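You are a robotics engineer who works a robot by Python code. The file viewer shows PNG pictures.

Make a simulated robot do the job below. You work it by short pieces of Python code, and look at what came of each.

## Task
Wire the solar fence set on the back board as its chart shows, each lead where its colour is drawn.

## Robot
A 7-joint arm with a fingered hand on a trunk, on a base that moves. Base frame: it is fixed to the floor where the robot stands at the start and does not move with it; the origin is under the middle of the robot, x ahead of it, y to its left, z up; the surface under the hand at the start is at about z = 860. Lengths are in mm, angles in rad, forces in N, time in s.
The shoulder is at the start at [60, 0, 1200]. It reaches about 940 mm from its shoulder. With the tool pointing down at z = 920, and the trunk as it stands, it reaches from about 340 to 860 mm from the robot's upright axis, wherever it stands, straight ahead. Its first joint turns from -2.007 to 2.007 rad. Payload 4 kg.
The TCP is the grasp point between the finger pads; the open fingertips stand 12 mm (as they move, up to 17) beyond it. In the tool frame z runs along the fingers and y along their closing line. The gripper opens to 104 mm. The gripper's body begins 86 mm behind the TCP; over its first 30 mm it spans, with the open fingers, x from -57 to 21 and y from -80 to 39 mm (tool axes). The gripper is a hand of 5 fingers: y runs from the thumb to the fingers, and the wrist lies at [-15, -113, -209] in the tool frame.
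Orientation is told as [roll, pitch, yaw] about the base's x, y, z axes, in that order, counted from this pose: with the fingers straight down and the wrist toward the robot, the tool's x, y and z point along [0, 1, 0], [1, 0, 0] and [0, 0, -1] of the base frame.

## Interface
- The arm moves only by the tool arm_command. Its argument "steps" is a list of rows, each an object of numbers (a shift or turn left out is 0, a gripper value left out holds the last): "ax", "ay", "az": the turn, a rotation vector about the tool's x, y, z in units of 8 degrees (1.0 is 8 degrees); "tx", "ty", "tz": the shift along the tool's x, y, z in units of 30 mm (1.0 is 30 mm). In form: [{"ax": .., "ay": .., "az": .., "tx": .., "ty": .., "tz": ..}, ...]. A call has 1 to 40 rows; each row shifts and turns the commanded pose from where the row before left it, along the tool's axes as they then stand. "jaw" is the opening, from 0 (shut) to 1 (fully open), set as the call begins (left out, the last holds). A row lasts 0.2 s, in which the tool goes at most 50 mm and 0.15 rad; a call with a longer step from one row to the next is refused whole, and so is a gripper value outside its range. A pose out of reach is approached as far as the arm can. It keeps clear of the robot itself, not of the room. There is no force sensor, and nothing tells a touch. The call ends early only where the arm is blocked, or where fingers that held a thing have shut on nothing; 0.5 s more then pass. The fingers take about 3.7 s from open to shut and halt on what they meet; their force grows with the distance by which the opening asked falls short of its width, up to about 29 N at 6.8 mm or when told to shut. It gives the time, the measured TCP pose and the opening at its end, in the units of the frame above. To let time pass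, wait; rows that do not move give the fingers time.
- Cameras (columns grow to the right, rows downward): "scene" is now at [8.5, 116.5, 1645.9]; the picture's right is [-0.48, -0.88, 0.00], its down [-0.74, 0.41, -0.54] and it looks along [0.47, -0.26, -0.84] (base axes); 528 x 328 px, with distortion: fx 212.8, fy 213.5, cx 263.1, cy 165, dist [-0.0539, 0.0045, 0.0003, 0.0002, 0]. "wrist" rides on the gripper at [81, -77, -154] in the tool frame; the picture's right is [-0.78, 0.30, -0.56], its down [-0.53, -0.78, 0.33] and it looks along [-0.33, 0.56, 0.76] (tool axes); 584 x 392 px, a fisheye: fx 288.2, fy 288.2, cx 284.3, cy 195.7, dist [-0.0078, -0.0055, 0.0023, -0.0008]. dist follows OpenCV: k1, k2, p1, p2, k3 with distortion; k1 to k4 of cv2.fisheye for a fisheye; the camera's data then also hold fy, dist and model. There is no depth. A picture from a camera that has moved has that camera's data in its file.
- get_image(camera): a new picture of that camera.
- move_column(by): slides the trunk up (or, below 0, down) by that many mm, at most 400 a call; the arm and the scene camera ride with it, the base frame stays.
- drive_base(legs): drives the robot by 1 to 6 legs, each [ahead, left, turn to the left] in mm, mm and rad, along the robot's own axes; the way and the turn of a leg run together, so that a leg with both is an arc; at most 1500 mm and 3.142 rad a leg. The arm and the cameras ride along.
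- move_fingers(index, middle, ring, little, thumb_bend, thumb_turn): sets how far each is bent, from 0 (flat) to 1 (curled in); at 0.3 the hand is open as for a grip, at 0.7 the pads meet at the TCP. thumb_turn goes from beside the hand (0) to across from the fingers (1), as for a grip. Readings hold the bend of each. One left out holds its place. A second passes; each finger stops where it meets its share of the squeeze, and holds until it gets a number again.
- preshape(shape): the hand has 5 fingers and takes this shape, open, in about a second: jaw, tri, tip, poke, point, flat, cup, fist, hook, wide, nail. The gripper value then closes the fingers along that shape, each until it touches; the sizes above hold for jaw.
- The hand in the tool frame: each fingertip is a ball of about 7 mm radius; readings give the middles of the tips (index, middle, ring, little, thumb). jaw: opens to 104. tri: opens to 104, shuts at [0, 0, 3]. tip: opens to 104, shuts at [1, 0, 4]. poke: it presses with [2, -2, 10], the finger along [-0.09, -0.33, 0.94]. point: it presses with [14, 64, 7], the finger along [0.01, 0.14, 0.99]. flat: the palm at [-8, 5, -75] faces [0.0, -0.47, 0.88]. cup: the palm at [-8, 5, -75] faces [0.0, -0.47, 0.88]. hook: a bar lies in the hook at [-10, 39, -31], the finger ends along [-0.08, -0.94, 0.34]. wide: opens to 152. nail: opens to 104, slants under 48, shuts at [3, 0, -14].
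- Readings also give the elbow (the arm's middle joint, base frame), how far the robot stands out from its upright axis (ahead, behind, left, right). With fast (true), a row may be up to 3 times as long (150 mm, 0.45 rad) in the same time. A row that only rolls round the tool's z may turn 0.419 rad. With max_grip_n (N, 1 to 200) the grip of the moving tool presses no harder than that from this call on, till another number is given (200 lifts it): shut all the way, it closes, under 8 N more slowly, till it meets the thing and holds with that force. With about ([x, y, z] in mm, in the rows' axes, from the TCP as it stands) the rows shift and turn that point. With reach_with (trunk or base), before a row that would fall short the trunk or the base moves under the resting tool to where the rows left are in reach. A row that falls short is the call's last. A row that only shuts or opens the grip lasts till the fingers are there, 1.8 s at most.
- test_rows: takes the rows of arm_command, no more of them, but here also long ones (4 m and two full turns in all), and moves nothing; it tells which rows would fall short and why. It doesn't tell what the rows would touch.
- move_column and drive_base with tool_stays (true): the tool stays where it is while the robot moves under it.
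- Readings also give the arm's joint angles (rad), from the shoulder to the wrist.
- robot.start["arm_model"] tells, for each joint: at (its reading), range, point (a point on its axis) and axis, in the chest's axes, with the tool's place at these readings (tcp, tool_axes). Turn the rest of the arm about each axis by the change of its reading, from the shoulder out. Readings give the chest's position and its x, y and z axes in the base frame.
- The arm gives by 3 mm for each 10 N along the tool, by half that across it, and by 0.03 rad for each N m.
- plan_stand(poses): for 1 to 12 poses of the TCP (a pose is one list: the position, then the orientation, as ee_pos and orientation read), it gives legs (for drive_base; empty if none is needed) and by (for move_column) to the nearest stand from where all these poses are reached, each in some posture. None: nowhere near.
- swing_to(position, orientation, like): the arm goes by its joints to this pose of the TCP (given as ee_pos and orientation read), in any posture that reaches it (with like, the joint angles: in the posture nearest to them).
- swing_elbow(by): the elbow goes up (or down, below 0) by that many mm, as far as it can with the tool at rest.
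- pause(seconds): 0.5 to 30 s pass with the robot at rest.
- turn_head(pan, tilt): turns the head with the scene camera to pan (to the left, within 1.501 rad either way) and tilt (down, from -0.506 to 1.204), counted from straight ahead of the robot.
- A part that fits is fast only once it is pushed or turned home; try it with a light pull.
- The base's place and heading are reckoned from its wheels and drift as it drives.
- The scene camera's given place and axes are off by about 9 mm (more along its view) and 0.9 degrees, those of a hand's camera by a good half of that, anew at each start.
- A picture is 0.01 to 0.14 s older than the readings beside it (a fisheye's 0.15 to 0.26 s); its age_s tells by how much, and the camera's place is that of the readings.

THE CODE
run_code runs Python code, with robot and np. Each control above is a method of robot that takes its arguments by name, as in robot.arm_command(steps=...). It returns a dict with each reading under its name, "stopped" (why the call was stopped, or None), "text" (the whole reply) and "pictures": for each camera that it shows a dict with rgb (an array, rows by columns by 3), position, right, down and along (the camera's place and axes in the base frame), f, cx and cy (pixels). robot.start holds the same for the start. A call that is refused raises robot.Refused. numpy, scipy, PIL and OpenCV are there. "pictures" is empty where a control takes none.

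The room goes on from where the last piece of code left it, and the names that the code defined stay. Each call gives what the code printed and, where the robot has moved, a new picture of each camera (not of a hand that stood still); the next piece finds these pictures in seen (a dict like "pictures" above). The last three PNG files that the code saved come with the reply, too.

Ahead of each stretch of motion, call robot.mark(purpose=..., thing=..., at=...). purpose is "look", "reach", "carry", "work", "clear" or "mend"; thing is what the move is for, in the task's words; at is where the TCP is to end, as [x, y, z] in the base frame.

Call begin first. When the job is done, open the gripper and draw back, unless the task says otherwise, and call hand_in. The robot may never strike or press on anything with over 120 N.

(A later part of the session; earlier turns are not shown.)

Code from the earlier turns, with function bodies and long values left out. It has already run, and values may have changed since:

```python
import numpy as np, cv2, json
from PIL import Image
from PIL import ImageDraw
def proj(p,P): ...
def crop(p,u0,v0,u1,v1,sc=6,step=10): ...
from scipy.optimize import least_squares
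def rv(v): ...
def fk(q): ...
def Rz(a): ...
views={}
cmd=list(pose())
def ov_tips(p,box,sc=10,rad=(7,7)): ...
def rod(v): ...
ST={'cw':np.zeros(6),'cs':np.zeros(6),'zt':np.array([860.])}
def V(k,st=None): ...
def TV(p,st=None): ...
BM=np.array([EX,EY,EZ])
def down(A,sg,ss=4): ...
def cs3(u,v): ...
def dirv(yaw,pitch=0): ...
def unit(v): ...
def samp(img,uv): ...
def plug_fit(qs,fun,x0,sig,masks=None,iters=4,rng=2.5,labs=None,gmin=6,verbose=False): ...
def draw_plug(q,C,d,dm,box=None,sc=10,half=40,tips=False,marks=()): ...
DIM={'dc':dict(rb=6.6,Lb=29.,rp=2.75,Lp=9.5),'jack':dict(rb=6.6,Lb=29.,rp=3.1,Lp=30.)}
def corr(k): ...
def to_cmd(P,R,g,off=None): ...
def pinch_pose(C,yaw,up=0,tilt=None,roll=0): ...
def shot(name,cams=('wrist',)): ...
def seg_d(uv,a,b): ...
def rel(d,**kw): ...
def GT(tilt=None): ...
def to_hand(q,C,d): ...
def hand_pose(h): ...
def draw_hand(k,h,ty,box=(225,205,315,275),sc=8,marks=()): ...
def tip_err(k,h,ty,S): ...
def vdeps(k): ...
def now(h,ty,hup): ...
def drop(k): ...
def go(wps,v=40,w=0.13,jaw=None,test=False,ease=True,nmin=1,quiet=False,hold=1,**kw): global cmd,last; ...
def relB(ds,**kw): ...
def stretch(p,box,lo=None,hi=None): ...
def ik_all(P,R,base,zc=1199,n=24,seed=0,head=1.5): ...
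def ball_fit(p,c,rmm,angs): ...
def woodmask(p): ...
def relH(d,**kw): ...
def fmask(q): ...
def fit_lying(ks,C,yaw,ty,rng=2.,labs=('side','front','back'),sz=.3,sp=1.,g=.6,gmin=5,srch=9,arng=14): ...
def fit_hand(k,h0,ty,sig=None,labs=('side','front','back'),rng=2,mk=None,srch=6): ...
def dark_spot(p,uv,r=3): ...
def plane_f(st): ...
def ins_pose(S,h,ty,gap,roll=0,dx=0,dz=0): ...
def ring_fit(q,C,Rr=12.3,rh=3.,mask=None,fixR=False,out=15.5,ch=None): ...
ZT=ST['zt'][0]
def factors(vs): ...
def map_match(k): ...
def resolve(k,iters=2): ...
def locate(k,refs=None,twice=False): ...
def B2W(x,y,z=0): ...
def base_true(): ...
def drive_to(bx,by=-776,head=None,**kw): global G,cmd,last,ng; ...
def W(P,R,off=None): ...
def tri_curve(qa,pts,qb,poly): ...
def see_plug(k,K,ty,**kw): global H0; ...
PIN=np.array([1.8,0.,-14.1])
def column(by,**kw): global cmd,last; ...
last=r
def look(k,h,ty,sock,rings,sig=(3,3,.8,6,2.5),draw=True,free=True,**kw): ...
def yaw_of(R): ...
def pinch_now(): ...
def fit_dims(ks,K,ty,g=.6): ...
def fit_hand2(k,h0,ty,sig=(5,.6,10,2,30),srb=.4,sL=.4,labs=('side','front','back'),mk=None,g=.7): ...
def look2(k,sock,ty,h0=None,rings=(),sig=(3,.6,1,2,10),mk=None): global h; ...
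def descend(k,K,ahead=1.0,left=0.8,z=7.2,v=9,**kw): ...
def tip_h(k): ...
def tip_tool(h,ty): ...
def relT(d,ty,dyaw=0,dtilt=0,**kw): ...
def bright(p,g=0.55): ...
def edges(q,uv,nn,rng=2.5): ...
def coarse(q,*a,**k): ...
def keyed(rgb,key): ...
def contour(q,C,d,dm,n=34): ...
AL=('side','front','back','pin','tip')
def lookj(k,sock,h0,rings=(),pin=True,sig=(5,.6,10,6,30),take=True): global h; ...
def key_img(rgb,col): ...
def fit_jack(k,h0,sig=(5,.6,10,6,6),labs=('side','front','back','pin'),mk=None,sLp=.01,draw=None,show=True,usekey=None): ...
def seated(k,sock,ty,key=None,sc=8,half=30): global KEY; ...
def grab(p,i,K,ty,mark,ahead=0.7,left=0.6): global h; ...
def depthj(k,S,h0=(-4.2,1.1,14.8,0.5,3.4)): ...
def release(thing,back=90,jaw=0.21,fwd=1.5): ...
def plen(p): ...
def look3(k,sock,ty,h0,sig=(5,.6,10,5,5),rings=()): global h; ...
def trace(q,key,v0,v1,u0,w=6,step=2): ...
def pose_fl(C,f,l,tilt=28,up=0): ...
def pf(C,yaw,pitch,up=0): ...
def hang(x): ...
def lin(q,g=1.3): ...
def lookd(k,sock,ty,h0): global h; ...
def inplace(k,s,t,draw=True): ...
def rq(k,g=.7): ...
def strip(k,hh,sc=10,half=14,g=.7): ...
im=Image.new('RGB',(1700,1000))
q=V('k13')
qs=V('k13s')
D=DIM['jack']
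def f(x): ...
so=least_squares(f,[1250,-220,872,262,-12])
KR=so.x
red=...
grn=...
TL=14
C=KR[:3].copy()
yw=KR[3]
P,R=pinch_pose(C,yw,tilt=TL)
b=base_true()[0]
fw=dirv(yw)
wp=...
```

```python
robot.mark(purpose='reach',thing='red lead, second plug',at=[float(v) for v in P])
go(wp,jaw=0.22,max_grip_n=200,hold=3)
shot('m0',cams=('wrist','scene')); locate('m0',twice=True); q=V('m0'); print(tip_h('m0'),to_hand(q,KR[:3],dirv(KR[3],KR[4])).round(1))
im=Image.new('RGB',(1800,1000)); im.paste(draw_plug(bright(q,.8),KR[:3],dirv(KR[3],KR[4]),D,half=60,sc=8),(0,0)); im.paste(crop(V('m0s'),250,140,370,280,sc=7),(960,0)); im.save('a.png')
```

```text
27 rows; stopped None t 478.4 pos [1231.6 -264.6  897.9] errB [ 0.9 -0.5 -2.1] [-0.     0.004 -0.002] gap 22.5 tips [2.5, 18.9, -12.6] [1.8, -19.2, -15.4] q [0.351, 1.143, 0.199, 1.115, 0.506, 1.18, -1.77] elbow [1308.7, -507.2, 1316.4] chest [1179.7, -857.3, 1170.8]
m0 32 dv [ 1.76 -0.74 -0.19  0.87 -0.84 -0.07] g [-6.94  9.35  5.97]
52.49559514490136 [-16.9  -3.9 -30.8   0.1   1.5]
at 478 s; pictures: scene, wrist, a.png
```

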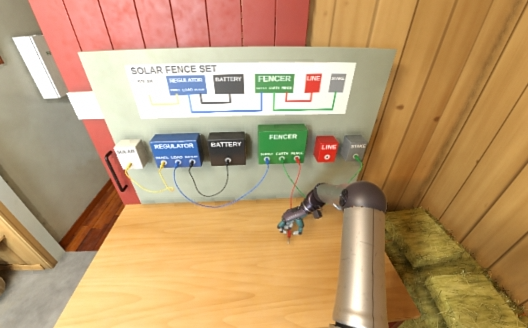

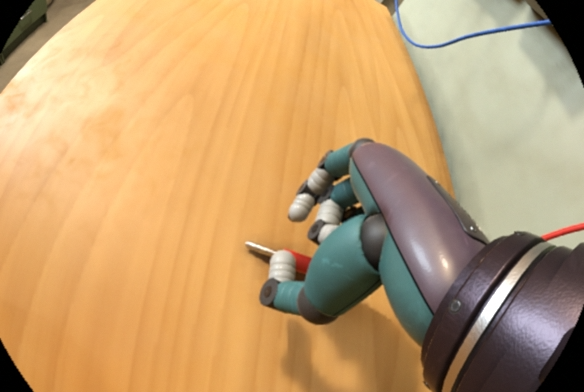

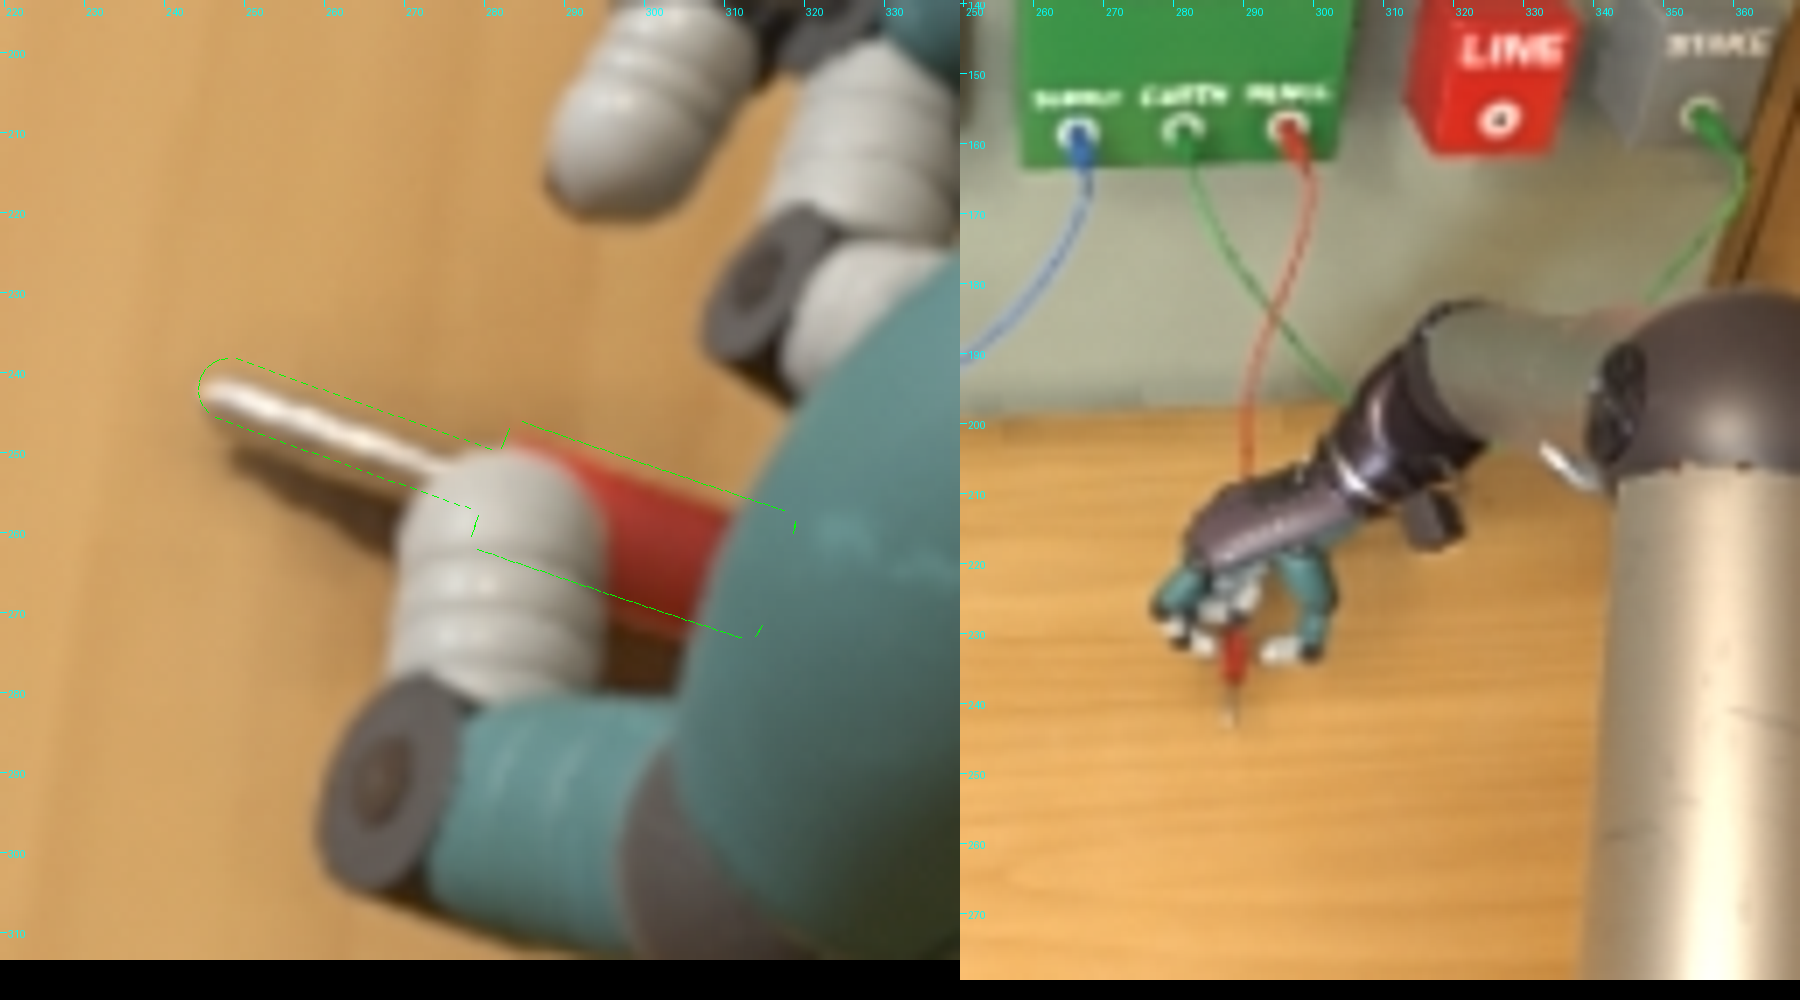

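```python
KEY=None
fun=lambda x:(x[:3],dirv(x[3],x[4]),D)
def fitR(ks,x0):
    qs_=[bright(V(k),.8) for k in ks]
    x,sd,e=plug_fit(qs_,fun,x0,[3,3,3,4,6],masks=[fmask(V(k)) for k in ks],labs=['side','front','back'],rng=2.,iters=5); print(ks,x.round(2),sd.round(2),round(e,2),'tip height',((x[:3]+dirv(x[3],x[4])*41.8)[2]-ZT).round(1)); return x
q0,q1=V('k13'),V('m0')
def f(x):
    C,d=x[:3],dirv(x[3],x[4]); T=C+d*44.9; F=C+d*14.6; B=C-d*14.6
    a,b=proj(q1,F),proj(q1,B); n=unit(b-a); n=np.array([-n[1],n[0]])
    return np.r_[proj(q0,T)-[298.8,359.0],proj(q0,F)-[285.0,350.6],proj(q0,B)-[269.8,341.2],proj(q1,T)-[244.8,241.3],(np.array([300,263.3])-a)@n*1.5,((C+d*41.8)[2]-ZT-3.1)*2]
so=least_squares(f,KR); print(so.x.round(2),so.fun.round(1)); KR=so.x
x=fitR(['k13','m0'],KR)
C=KR[:3]; yw=KR[3]; o0=corr('m0')
go([W(*pf(C-dirv(yw,KR[4])*2.0-dirv(yw+90)*.8,yw,TL-28,up=15),off=o0)],v=14,hold=3)
shot('m1',cams=('wrist','scene')); locate('m1'); q=V('m1'); print(tip_h('m1'),to_hand(q,*fun(KR)[:2]).round(1))
im=Image.new('RGB',(1800,1000)); im.paste(draw_plug(bright(q,.8),*fun(KR),half=60,sc=8),(0,0)); im.paste(crop(V('m1s'),250,140,370,280,sc=7),(960,0)); im.save('a.png')
```

```text
[1227.46 -231.4   868.97  253.05   -8.13] [ 0.  -0.1 -0.8 -0.6  0.1 -0.3 -0.5 -0.2  0.1  0. ]
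['k13', 'm0'] [1230.93 -229.31  877.01  248.59  -19.3 ] [0.15 0.31 0.31 0.94 2.36] 0.5 tip height 3.2
8 rows; stopped None t 480.1 pos [1234.2 -242.6  870.7] errB [ 1.1  0.3 -1.1] [-0.001 -0.004  0.003] gap 22.5 tips [2.5, 18.9, -12.6] [1.8, -19.2, -15.4] q [0.326, 1.246, 0.192, 0.981, 0.496, 1.196, -1.74] elbow [1308.7, -490.3, 1280.0] chest [1179.7, -857.3, 1170.8]
m1 25 dv [ 0.34  0.28  0.27 -1.15  0.26 -0.2 ] g [-6.9   9.4   5.95]
25.818898781993994 [-1.9  3.1 -2.8 -0.3  5.8]
at 480 s; pictures: scene, wrist, a.png
```

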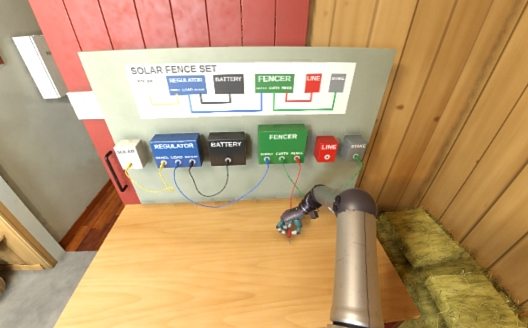

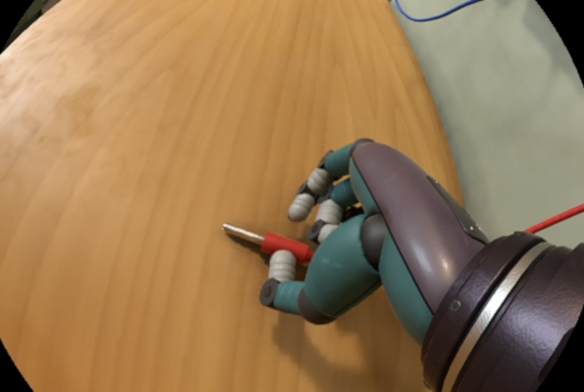

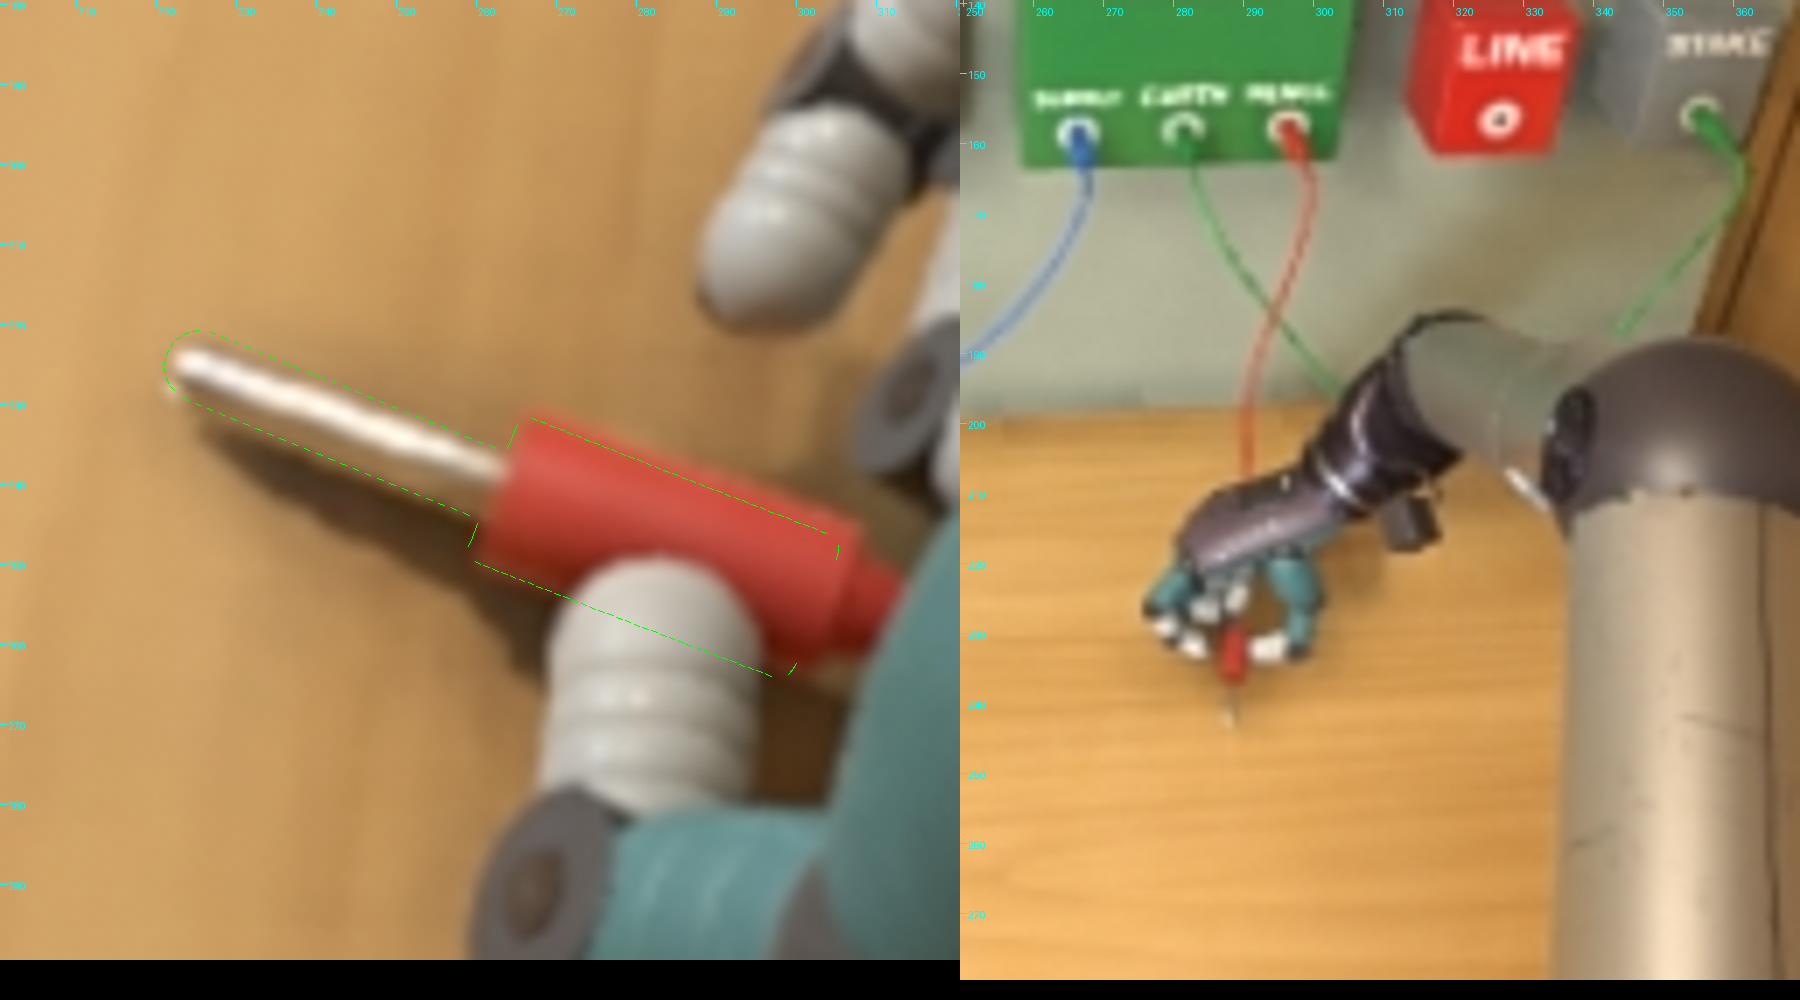

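```python
Pp=cmd[0]+cmd[1]@PIN+cmd[1]@GT()@np.array([-1.2,1.6,-18.2]); Rn=cmd[1]@rod(np.array([0,np.radians(2.5),0]))
print(np.degrees(np.arcsin(Rn[2,0])),np.degrees(np.arcsin(cmd[1][2,0])))
go([(Pp-Rn@PIN,Rn)],v=8,hold=3)
shot('m2',cams=('wrist','scene')); locate('m2'); q=V('m2'); print(tip_h('m2'),to_hand(q,*fun(KR)[:2]).round(1),last['chest axes'][2])
dr=[]; USEKEY=True
x=fit_jack('m2',[-2,1,14.8,0,3],sig=(5,2,1,6,4),labs=('side','front','back'),draw=dr)
im=Image.new('RGB',(1700,980)); im.paste(dr[0],(0,0)); im.paste(crop(V('m2s'),250,140,370,280,sc=7),(860,0)); im.save('a.png')
```

```text
16.489284380818038 13.989293528653281
7 rows; stopped None t 481.6 pos [1236.4 -239.2  854.2] errB [ 0.4 -0.6 -0.3] [-0.     0.001  0.001] gap 22.5 tips [2.5, 18.9, -12.6] [1.8, -19.2, -15.4] q [0.318, 1.326, 0.185, 0.874, 0.487, 1.258, -1.707] elbow [1307.6, -480.9, 1255.6] chest [1179.7, -857.2, 1170.8]
m2 24 dv [ 0.75  0.61 -0.13 -0.53 -0.86  0.51] g [-6.71  9.48  6.04]
8.756388711646196 [-0.6  1.4 14.9 -0.3  3.3] [0.0, 0.0022, 1.0]
m2 [-4.02  1.76 13.86 -3.22 -4.33  6.71 29.08  3.1  30.3 ] sd [0.14 0.5  1.01 1.63 3.36] 0.61 slope 19.9 tip [40.7 -0.8 10.5]
at 482 s; pictures: scene, wrist, a.png
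```

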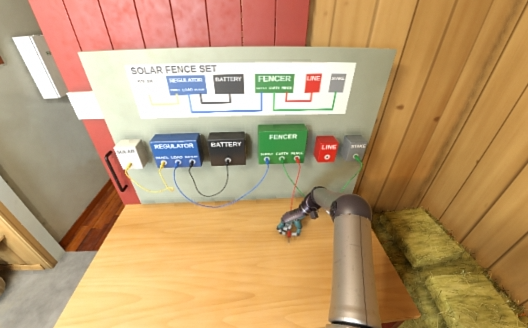

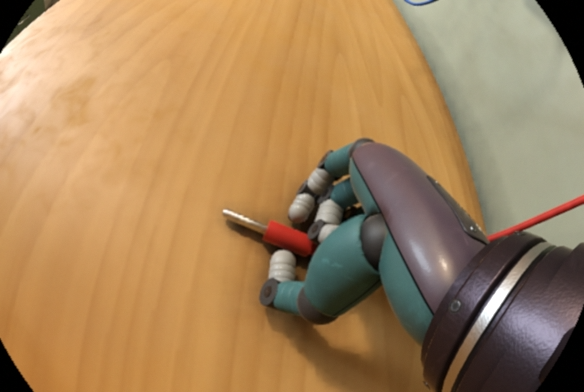

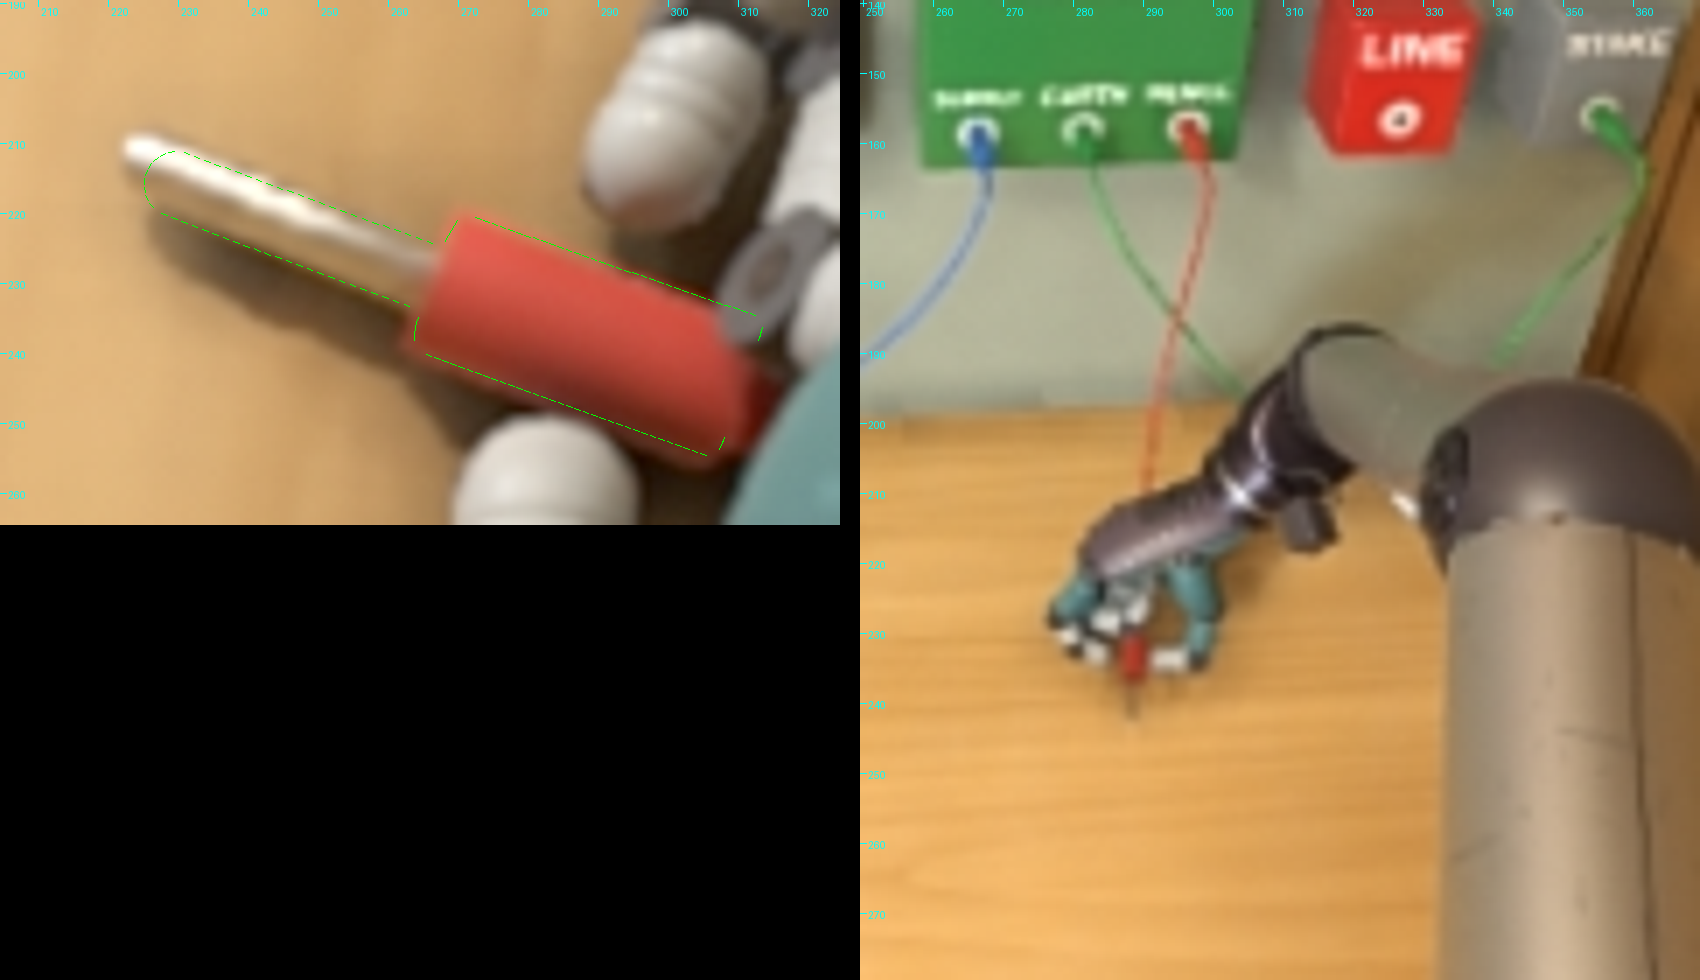

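```python
relH([-1.3,0.3,-1.2],jaw=0.0,max_grip_n=200,hold=4)
shot('m3'); locate('m3'); print('tip height',tip_h('m3')); dr=[]
x=fit_jack('m3',[-2.5,1,14.5,-1,3],labs=('side','front','back'),draw=dr)
S=ST['pline']
if 4<last['finger_gap']<11:
    robot.mark(purpose='carry',thing='red lead, second plug to the LINE socket',at=[float(v) for v in ins_pose(S,np.array([-2,1,14.8,0,4]),'jack',-30)[0]])
    relB([[0,-4,24]],v=5,hold=2); shot('m4')
    h=fit_jack('m4',[-2.5,1,14.5,-1,3],labs=AL,sLp=.2,draw=dr)[:5]
im=Image.new('RGB',(1680,525))
for i,d in enumerate(dr): im.paste(d,(840*i,0))
im.save('a.png')
```

```text
5 rows; stopped None t 483.3 pos [1237.3 -238.5  852.9] errB [ 0.6 -1.2 -0.7] [-0.     0.001  0.001] gap 6.5 tips [3.3, 9.2, -14.1] [2.2, -13.4, -16.4] q [0.318, 1.333, 0.185, 0.864, 0.485, 1.264, -1.707] elbow [1306.1, -481.8, 1252.2] chest [1179.7, -857.3, 1170.9]
m3 25 dv [ 0.73  0.3   0.3  -1.12 -0.79  1.  ] g [-6.51  9.51  6.19]
tip height 7.726879555810342
m3 [-3.81  0.72 13.43  3.42  3.33  6.56 29.01  3.1  30.3 ] sd [0.21 0.66 1.37 1.46 3.19] 0.25 slope 17.2 tip [40.9  3.4 16. ]
9 rows; stopped None t 485.4 pos [1237.8 -242.   877.7] errB [ 1.3 -0.7  0.1] [-0.     0.001  0.001] gap 5.5 tips [3.8, 9.5, -12.7] [1.8, -12.0, -16.0] q [0.325, 1.272, 0.19, 0.915, 0.483, 1.269, -1.696] elbow [1307.7, -488.9, 1270.9] chest [1179.7, -857.2, 1170.8]
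m4 [-4.13  0.38 12.3   4.79  0.42  6.62 29.24  2.93 30.57] sd [0.15 0.61 1.27 1.02 2.1 ] 0.87 slope 14.7 tip [40.9  4.2 12.6]
at 485 s; pictures: scene, wrist, a.png
```

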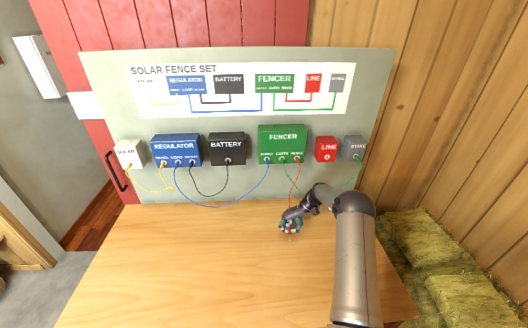

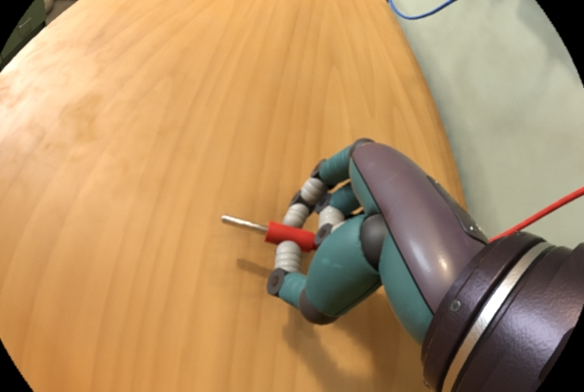

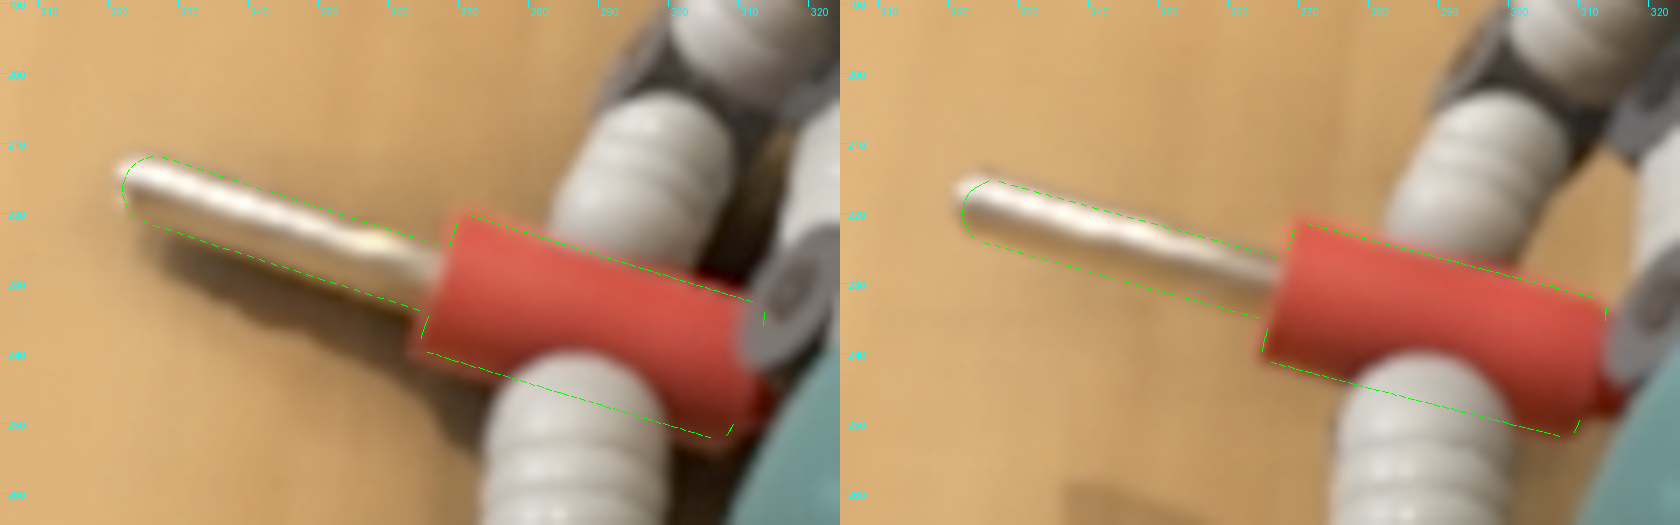

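```python
prev=None
for k in views:
    if 'cmd' in views[k] and views[k]['r']['finger_gap']<11 and k[0] in 'bcdefg':
        r=views[k]['r']; s=(r['finger_gap'],r['fingertips'][0],r['fingertips'][4]); print(k,*s,round(tip_h(k)))
ks=['b4','c9','d8','e4','f4','g3','k4','m3','m4']
im=Image.new('RGB',(1800,1350))
for i,k in enumerate(ks):
    if k in views:
        c=ov_tips(bright(TV(views[k]),.7),(215,190,335,280),5,(7,7.7)); ImageDraw.Draw(c).text((100,30),k+' %.1f'%views[k]['r']['finger_gap']); im.paste(c,(600*(i%3),450*(i//3)))
im.save('a.png')
```

```text
b3 8.7 [3.2, 10.2, -14.7] [3.3, -13.6, -15.0] 8
b4 7.7 [3.9, 10.1, -12.3] [3.3, -13.6, -15.0] 35
b5 7.7 [3.9, 10.1, -12.3] [3.9, -13.2, -14.4] 9
b6 6.7 [2.1, 9.2, -12.3] [3.2, -13.0, -15.4] 10
b7 5.9 [2.1, 9.2, -12.3] [3.2, -13.0, -15.4] 29
b8 5.9 [2.1, 9.2, -12.3] [3.2, -13.0, -15.4] 299
b9 5.9 [2.1, 9.2, -12.3] [3.2, -13.0, -15.4] 302
b10 5.9 [2.1, 9.2, -12.3] [3.2, -13.0, -15.4] 304
b11 5.9 [2.1, 9.2, -12.3] [3.2, -13.0, -15.4] 304
b12 5.9 [2.1, 9.2, -12.3] [3.2, -13.0, -15.4] 302
b13 5.4 [2.7, 8.5, -12.5] [3.2, -13.0, -15.4] 303
b14 5.4 [2.7, 8.5, -12.5] [3.2, -13.0, -15.4] 304
b15 5.4 [2.7, 8.5, -12.5] [2.4, -12.7, -15.0] 304
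b16 5.1 [2.7, 8.5, -12.5] [2.4, -12.7, -15.0] 302
b17 5.1 [2.7, 8.5, -12.5] [2.4, -12.7, -15.0] 304
b18 5.0 [3.5, 9.2, -13.6] [0.8, -12.2, -15.4] 304
b19 5.7 [3.5, 9.2, -13.6] [4.3, -12.7, -14.8] 304
b20 5.6 [3.5, 9.2, -13.6] [4.3, -12.7, -14.8] 304
c7 7.6 [4.2, 10.3, -13.9] [2.7, -13.1, -15.9] 8
c8 6.2 [2.5, 9.7, -12.9] [3.3, -12.5, -15.6] 26
c9 6.2 [3.9, 9.1, -13.5] [2.5, -12.9, -14.9] 301
c10 5.2 [2.6, 9.0, -13.6] [3.4, -12.6, -15.2] 301
c11 5.2 [2.6, 9.0, -13.6] [3.4, -12.6, -15.2] 299
c12 5.3 [2.6, 9.0, -13.6] [1.2, -13.3, -15.2] 300
c13 5.7 [2.6, 9.0, -13.6] [0.3, -13.0, -15.0] 300
c14 5.7 [3.2, 9.6, -12.8] [0.7, -11.6, -14.8] 300
c15 5.9 [3.2, 9.6, -12.8] [0.7, -12.8, -16.2] 300
c16 6.1 [3.2, 9.6, -12.8] [0.7, -12.8, -16.2] 300
c17 6.1 [3.2, 9.6, -12.8] [-0.1, -12.4, -15.7] 301
c18 5.9 [2.4, 9.5, -12.9] [1.6, -13.1, -14.8] 300
c19 5.4 [2.4, 9.5, -12.9] [1.6, -13.1, -14.8] 300
c20 6.4 [4.2, 9.8, -13.4] [1.6, -13.1, -14.8] 300
d6 9.4 [3.5, 10.8, -14.9] [3.3, -11.7, -16.1] 7
d7 8.9 [3.0, 11.6, -13.9] [2.4, -12.7, -16.2] 27
d8 8.7 [4.7, 9.7, -13.5] [4.1, -13.0, -15.0] 61
d9 8.9 [3.1, 10.7, -15.2] [4.7, -13.2, -15.0] 55
d10 9.0 [3.1, 10.7, -15.2] [3.9, -13.8, -15.3] 180
d11 9.0 [3.1, 10.7, -15.2] [2.7, -12.7, -13.9] 540
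d12 8.7 [2.8, 9.7, -13.4] [3.7, -13.5, -15.2] 299
d13 8.7 [2.8, 9.7, -13.4] [3.7, -13.5, -15.2] 298
d14 8.7 [3.6, 9.6, -14.9] [3.0, -11.2, -15.7] 297
d15 8.8 [3.6, 9.6, -14.9] [2.4, -10.4, -15.3] 297
d16 8.8 [3.0, 11.6, -14.4] [4.2, -11.3, -15.8] 296
d17 8.9 [3.0, 11.6, -14.4] [4.2, -11.3, -15.8] 298
d18 8.9 [3.0, 11.6, -14.4] [2.9, -10.3, -16.1] 298
d19 8.8 [4.3, 9.3, -14.6] [4.7, -12.7, -15.0] 298
d20 8.5 [4.1, 9.4, -14.7] [4.7, -12.7, -15.0] 298
e2 7.5 [3.8, 8.8, -13.5] [3.3, -12.5, -16.0] 7
e3 6.7 [4.4, 10.2, -13.5] [3.0, -12.5, -15.1] 26
e4 6.7 [4.2, 8.7, -14.2] [3.0, -12.5, -15.1] 303
e5 7.2 [2.9, 8.4, -14.8] [4.7, -12.9, -15.0] 298
e6 7.2 [2.9, 8.4, -14.8] [4.7, -12.9, -15.0] 298
e7 7.2 [4.0, 9.2, -14.3] [2.8, -13.8, -15.6] 297
e8 6.7 [3.0, 10.2, -13.9] [1.6, -11.4, -16.4] 300
e9 6.7 [3.0, 10.2, -13.9] [0.7, -11.5, -16.5] 301
e10 6.9 [4.2, 8.5, -14.4] [4.3, -12.5, -15.6] 299
e11 6.7 [4.2, 8.5, -14.4] [4.6, -13.2, -14.8] 299
f2 7.7 [3.7, 9.2, -13.8] [3.2, -12.1, -15.9] 7
f3 6.8 [5.1, 9.8, -13.7] [2.2, -13.3, -14.8] 28
f4 7.2 [5.1, 9.8, -13.7] [4.1, -12.5, -16.1] 142
f5 7.3 [4.0, 9.9, -13.8] [5.0, -13.0, -14.5] 141
f6 7.3 [2.8, 9.8, -13.6] [3.3, -13.0, -14.4] 281
f7 7.3 [2.8, 9.8, -13.6] [3.3, -13.0, -14.4] 282
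f8 7.2 [4.0, 9.8, -13.1] [2.6, -12.6, -15.6] 298
f9 7.2 [4.0, 9.8, -13.1] [2.6, -12.6, -15.6] 298
f10 7.1 [4.8, 8.0, -14.6] [2.7, -12.7, -15.3] 299
f11 6.7 [3.8, 8.1, -14.0] [1.2, -13.4, -16.4] 300
f12 6.8 [3.8, 8.1, -14.0] [1.1, -12.6, -16.0] 300
f13 7.0 [4.5, 9.8, -14.4] [0.1, -12.2, -16.3] 300
f14 6.4 [3.5, 9.0, -13.5] [2.2, -12.8, -15.0] 301
g2 9.6 [4.1, 9.7, -14.5] [4.3, -11.7, -17.1] 6
g3 8.2 [3.0, 9.6, -13.7] [3.2, -13.3, -16.3] 25
g4 8.1 [3.0, 9.6, -13.7] [4.1, -12.9, -15.6] 296
g5 8.3 [3.0, 9.6, -13.7] [4.6, -12.9, -16.0] 300
g6 8.2 [3.0, 9.6, -13.7] [4.4, -12.9, -15.4] 299
g7 8.0 [3.0, 9.6, -13.7] [4.4, -12.9, -15.4] 299
g8 7.9 [4.3, 9.8, -14.5] [2.0, -12.4, -16.1] 300
g9 8.1 [4.3, 9.8, -14.5] [1.0, -11.8, -17.2] 301
g10 7.3 [4.3, 9.8, -14.5] [2.2, -12.4, -16.0] 300
at 485 s; pictures: a.png
```

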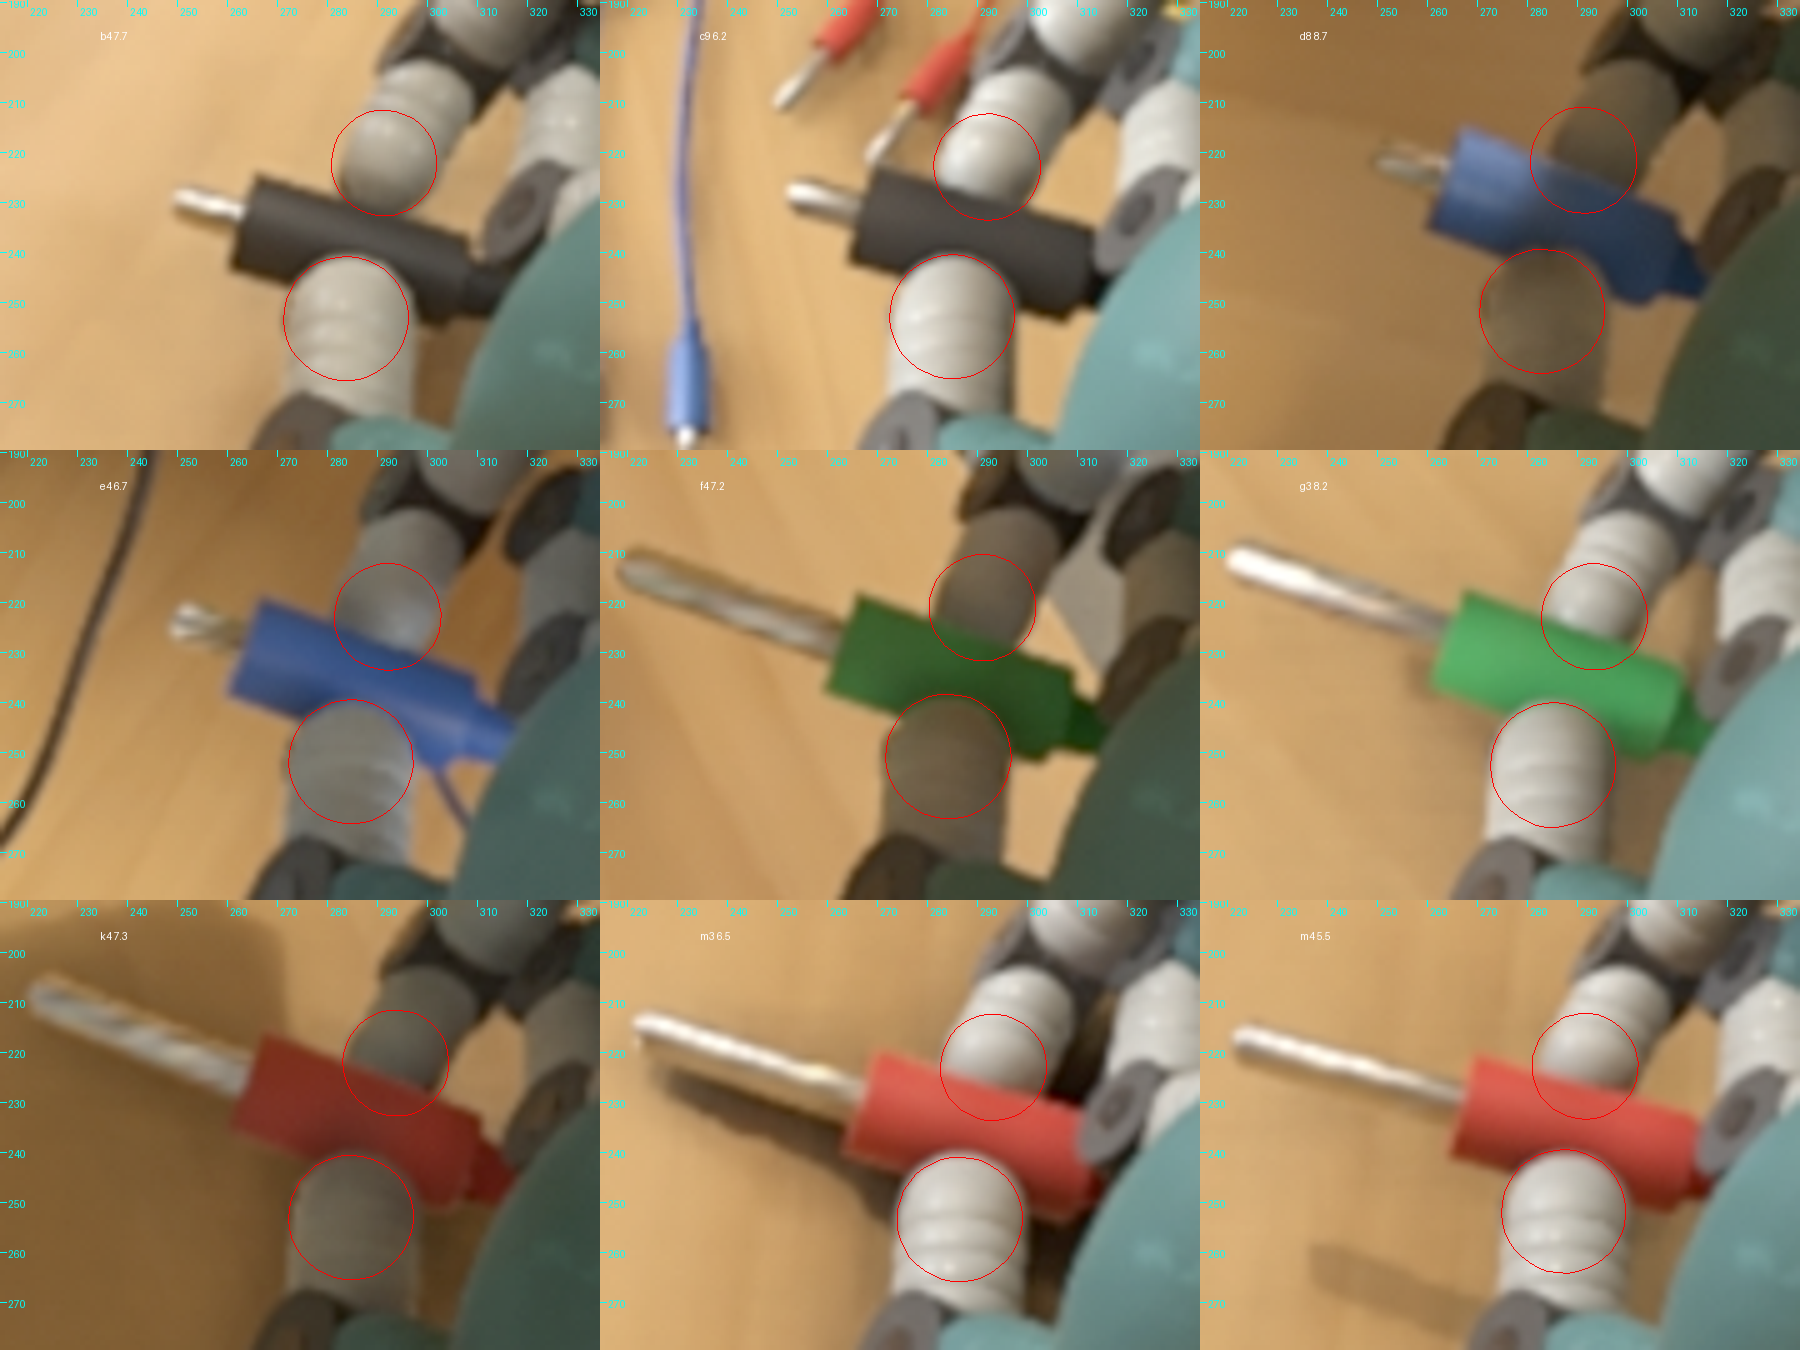

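```python
hI=np.array([-3.8,.8,13.2,6,7])
wp=[W(*pinch_pose(B2W(1255,-185,950),250,tilt=18)),W(*pinch_pose(B2W(1285,-220,1050),236,tilt=20)),W(*pinch_pose(B2W(1320,-200,1140),200,tilt=22)),W(*pinch_pose(B2W(1345,-175,1170),165,tilt=22)),W(*pinch_pose(B2W(1385,-135,1172),115,tilt=22)),W(*ins_pose(S,hI,'jack',75))]
go(wp+[W(*ins_pose(S,hI,'jack',-38))],test=True)
go(wp[:4],v=28,w=.11,hold=2)
shot('m5',cams=('wrist','scene')); dr=[]
h=fit_jack('m5',[-3.8,.8,13.2,4,4],labs=('side','front','back'),draw=dr)[:5]
im=Image.new('RGB',(1700,980)); im.paste(dr[0],(0,0)); im.paste(crop(V('m5s'),250,120,370,260,sc=7),(860,0)); im.save('a.png')
```

```text
32 every row is in reach

22 rows; stopped None t 490.1 pos [1335.5 -282.4 1156. ] errB [ 0.2 -1.  -0.3] [0.001 0.004 0.001] gap 5.1 tips [3.8, 9.5, -12.7] [1.8, -12.0, -16.0] q [0.424, 0.354, -0.031, 1.669, 0.796, 0.674, -0.635] elbow [1238.4, -691.8, 1497.3] chest [1181.3, -858.6, 1169.6]
m5 [-4.12  0.58 12.31  8.14  8.85  6.62 29.04  3.1  30.3 ] sd [0.18 0.59 1.21 2.26 4.52] 0.31 slope 15.4 tip [39.8  6.9 19.2]
at 490 s; pictures: scene, wrist, a.png
```

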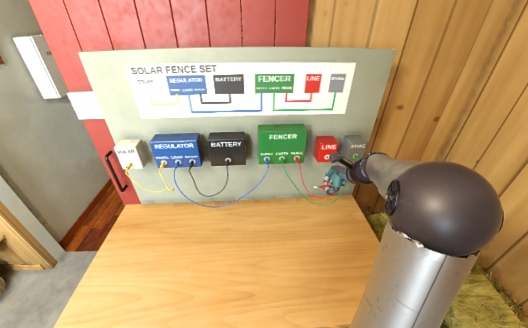

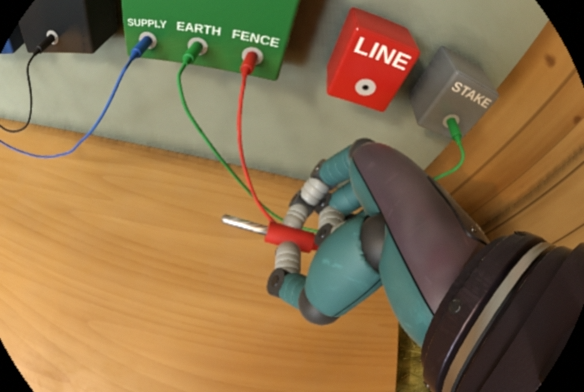

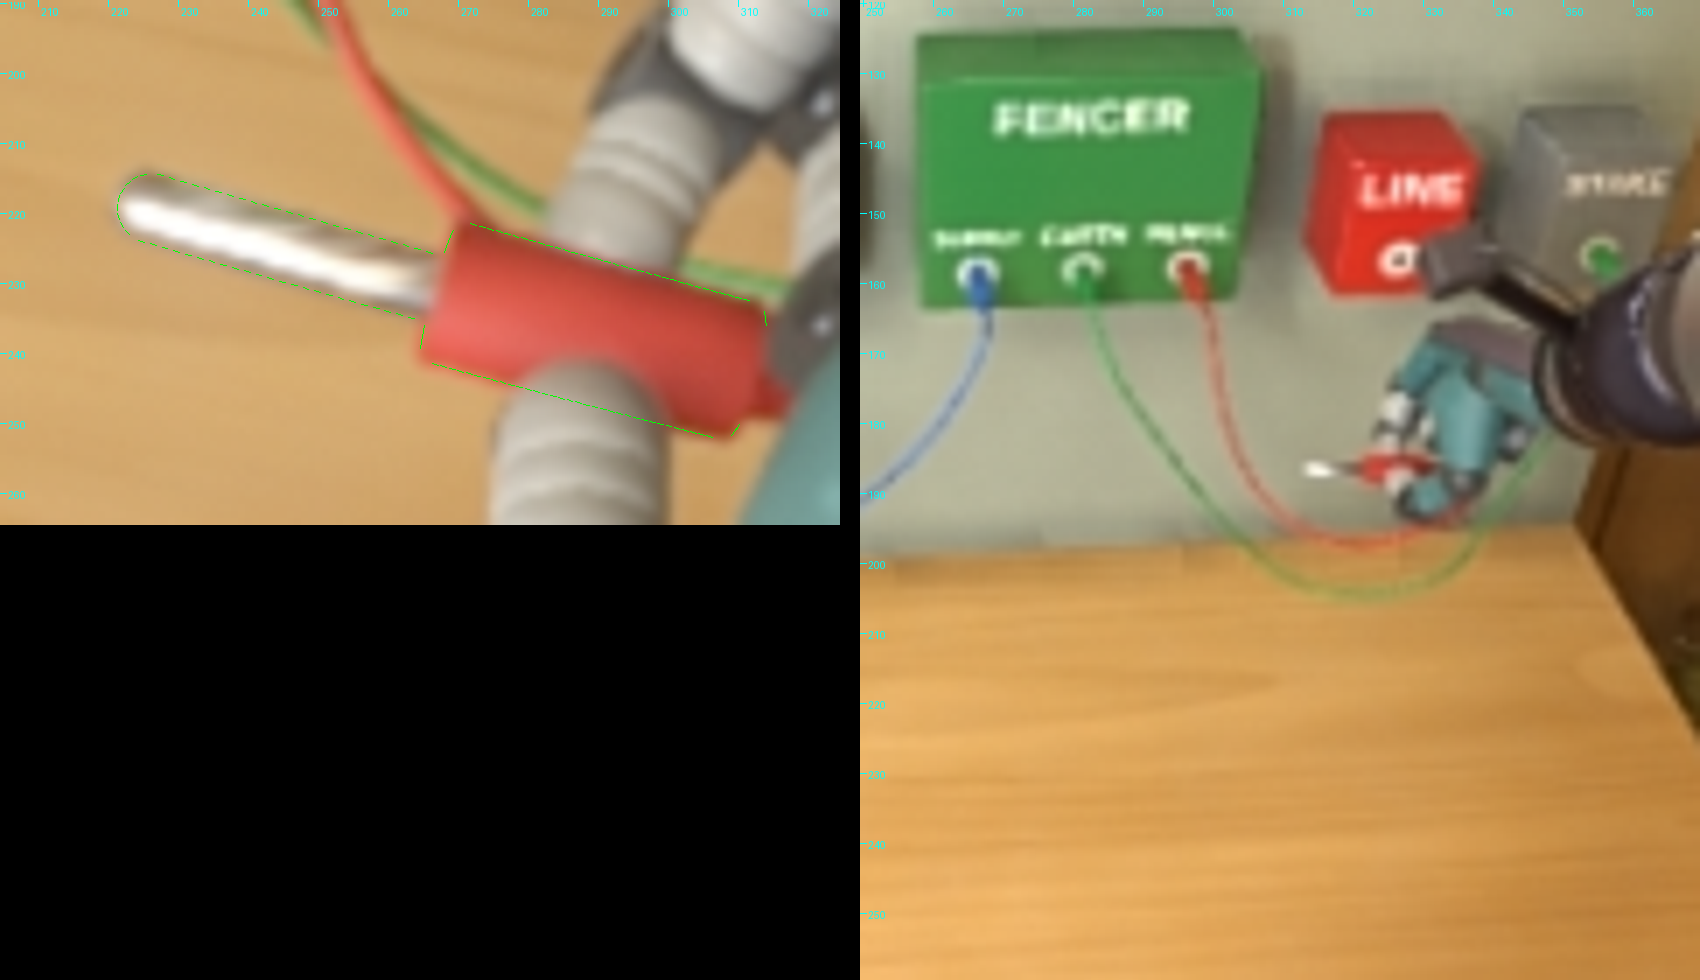

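```python
USEKEY=False
locate('m5'); q=V('m5'); qs=V('m5s')
im=Image.new('RGB',(1500,1300)); 
for i,pt in enumerate((3,7,11,15)):
    hh=fit_jack('m5',[-4,.8,13,3.9+pt*.48,pt],sig=(5,.6,10,6,.02),labs=AL,sLp=1)[:5]
    c,d=hand_pose(hh); C=q['P']+q['R']@c; d=q['R']@d; a,b=proj(qs,C),proj(qs,C+d*38); print(pt,a.round(2),b.round(2),(b-a).round(2))
    im.paste(draw_plug(qs,C,d,D,box=(308,180,338,193),sc=24),(750*(i%2),320*(i//2)))
im.paste(crop(qs,308,178,338,195,sc=36,step=1),(0,650)); im.save('a.png')
rgb=qs['rgb'].astype(float)
for u in range(312,332):
    col=rgb[181:192,u]; bg=rgb[181:184,312].mean(0); w=np.linalg.norm(col-bg,axis=1) if u<321 else np.clip(col[:,0]-col[:,1],0,None); w=np.clip(w-15,0,None); print(u,round((w*np.arange(181,192)).sum()/max(w.sum(),1e-6),2),round(w.sum()))
fit_jack('m5',[-4,.8,13,7,7],sig=(5,.6,10,6,30),labs=AL,sLp=.01)
```

```text
m5 47 dv [ 0.46  0.66  0.02 -0.51 -0.11  2.03] g [-6.27  9.56  6.48]
m5 [-3.95 -2.08  6.94  4.15  3.    7.07 30.51  3.06 31.92] sd [0.11 2.09 4.29 0.17 0.02] 0.57 slope 16.4 tip [42.4  1.3  9.4]
3 [325.36 187.1 ] [314.61 187.18] [-10.75   0.08]
m5 [-4.06 -2.66  5.76  6.09  7.    7.14 30.29  3.04 31.92] sd [0.12 2.43 4.99 0.16 0.02] 0.59 slope 16.4 tip [41.9  2.2 11.4]
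7 [325.35 187.25] [314.77 186.99] [-10.58  -0.27]
m5 [-4.18 -2.78  5.53  8.09 11.    7.14 30.13  3.   31.95] sd [0.12 2.67 5.48 0.16 0.02] 0.67 slope 16.4 tip [41.1  3.7 14.4]
11 [325.38 187.28] [315.02 186.67] [-10.35  -0.61]
m5 [-4.3  -2.37  6.39 10.13 15.    7.11 29.94  2.94 32.01] sd [0.13 2.43 5.   0.15 0.02] 0.83 slope 16.4 tip [40.   5.6 18.5]
15 [325.44 187.17] [315.36 186.22] [-10.08  -0.95]
312 0.0 0
313 186.54 53
314 186.56 204
315 186.67 230
316 186.96 173
317 187.62 48
318 187.2 37
319 186.96 107
320 187.02 160
321 186.56 174
322 186.54 338
323 186.46 441
324 186.31 417
325 186.08 313
326 185.68 214
327 185.48 169
328 185.52 163
329 185.59 160
330 185.67 126
331 185.85 54
m5 [-3.93  0.52 12.28  4.54  3.81  6.87 29.48  2.95 30.3 ] sd [0.16 0.55 1.12 1.63 3.32] 0.76 slope 16.4 tip [40.7  4.1 15.3]
at 490 s; pictures: a.png
```

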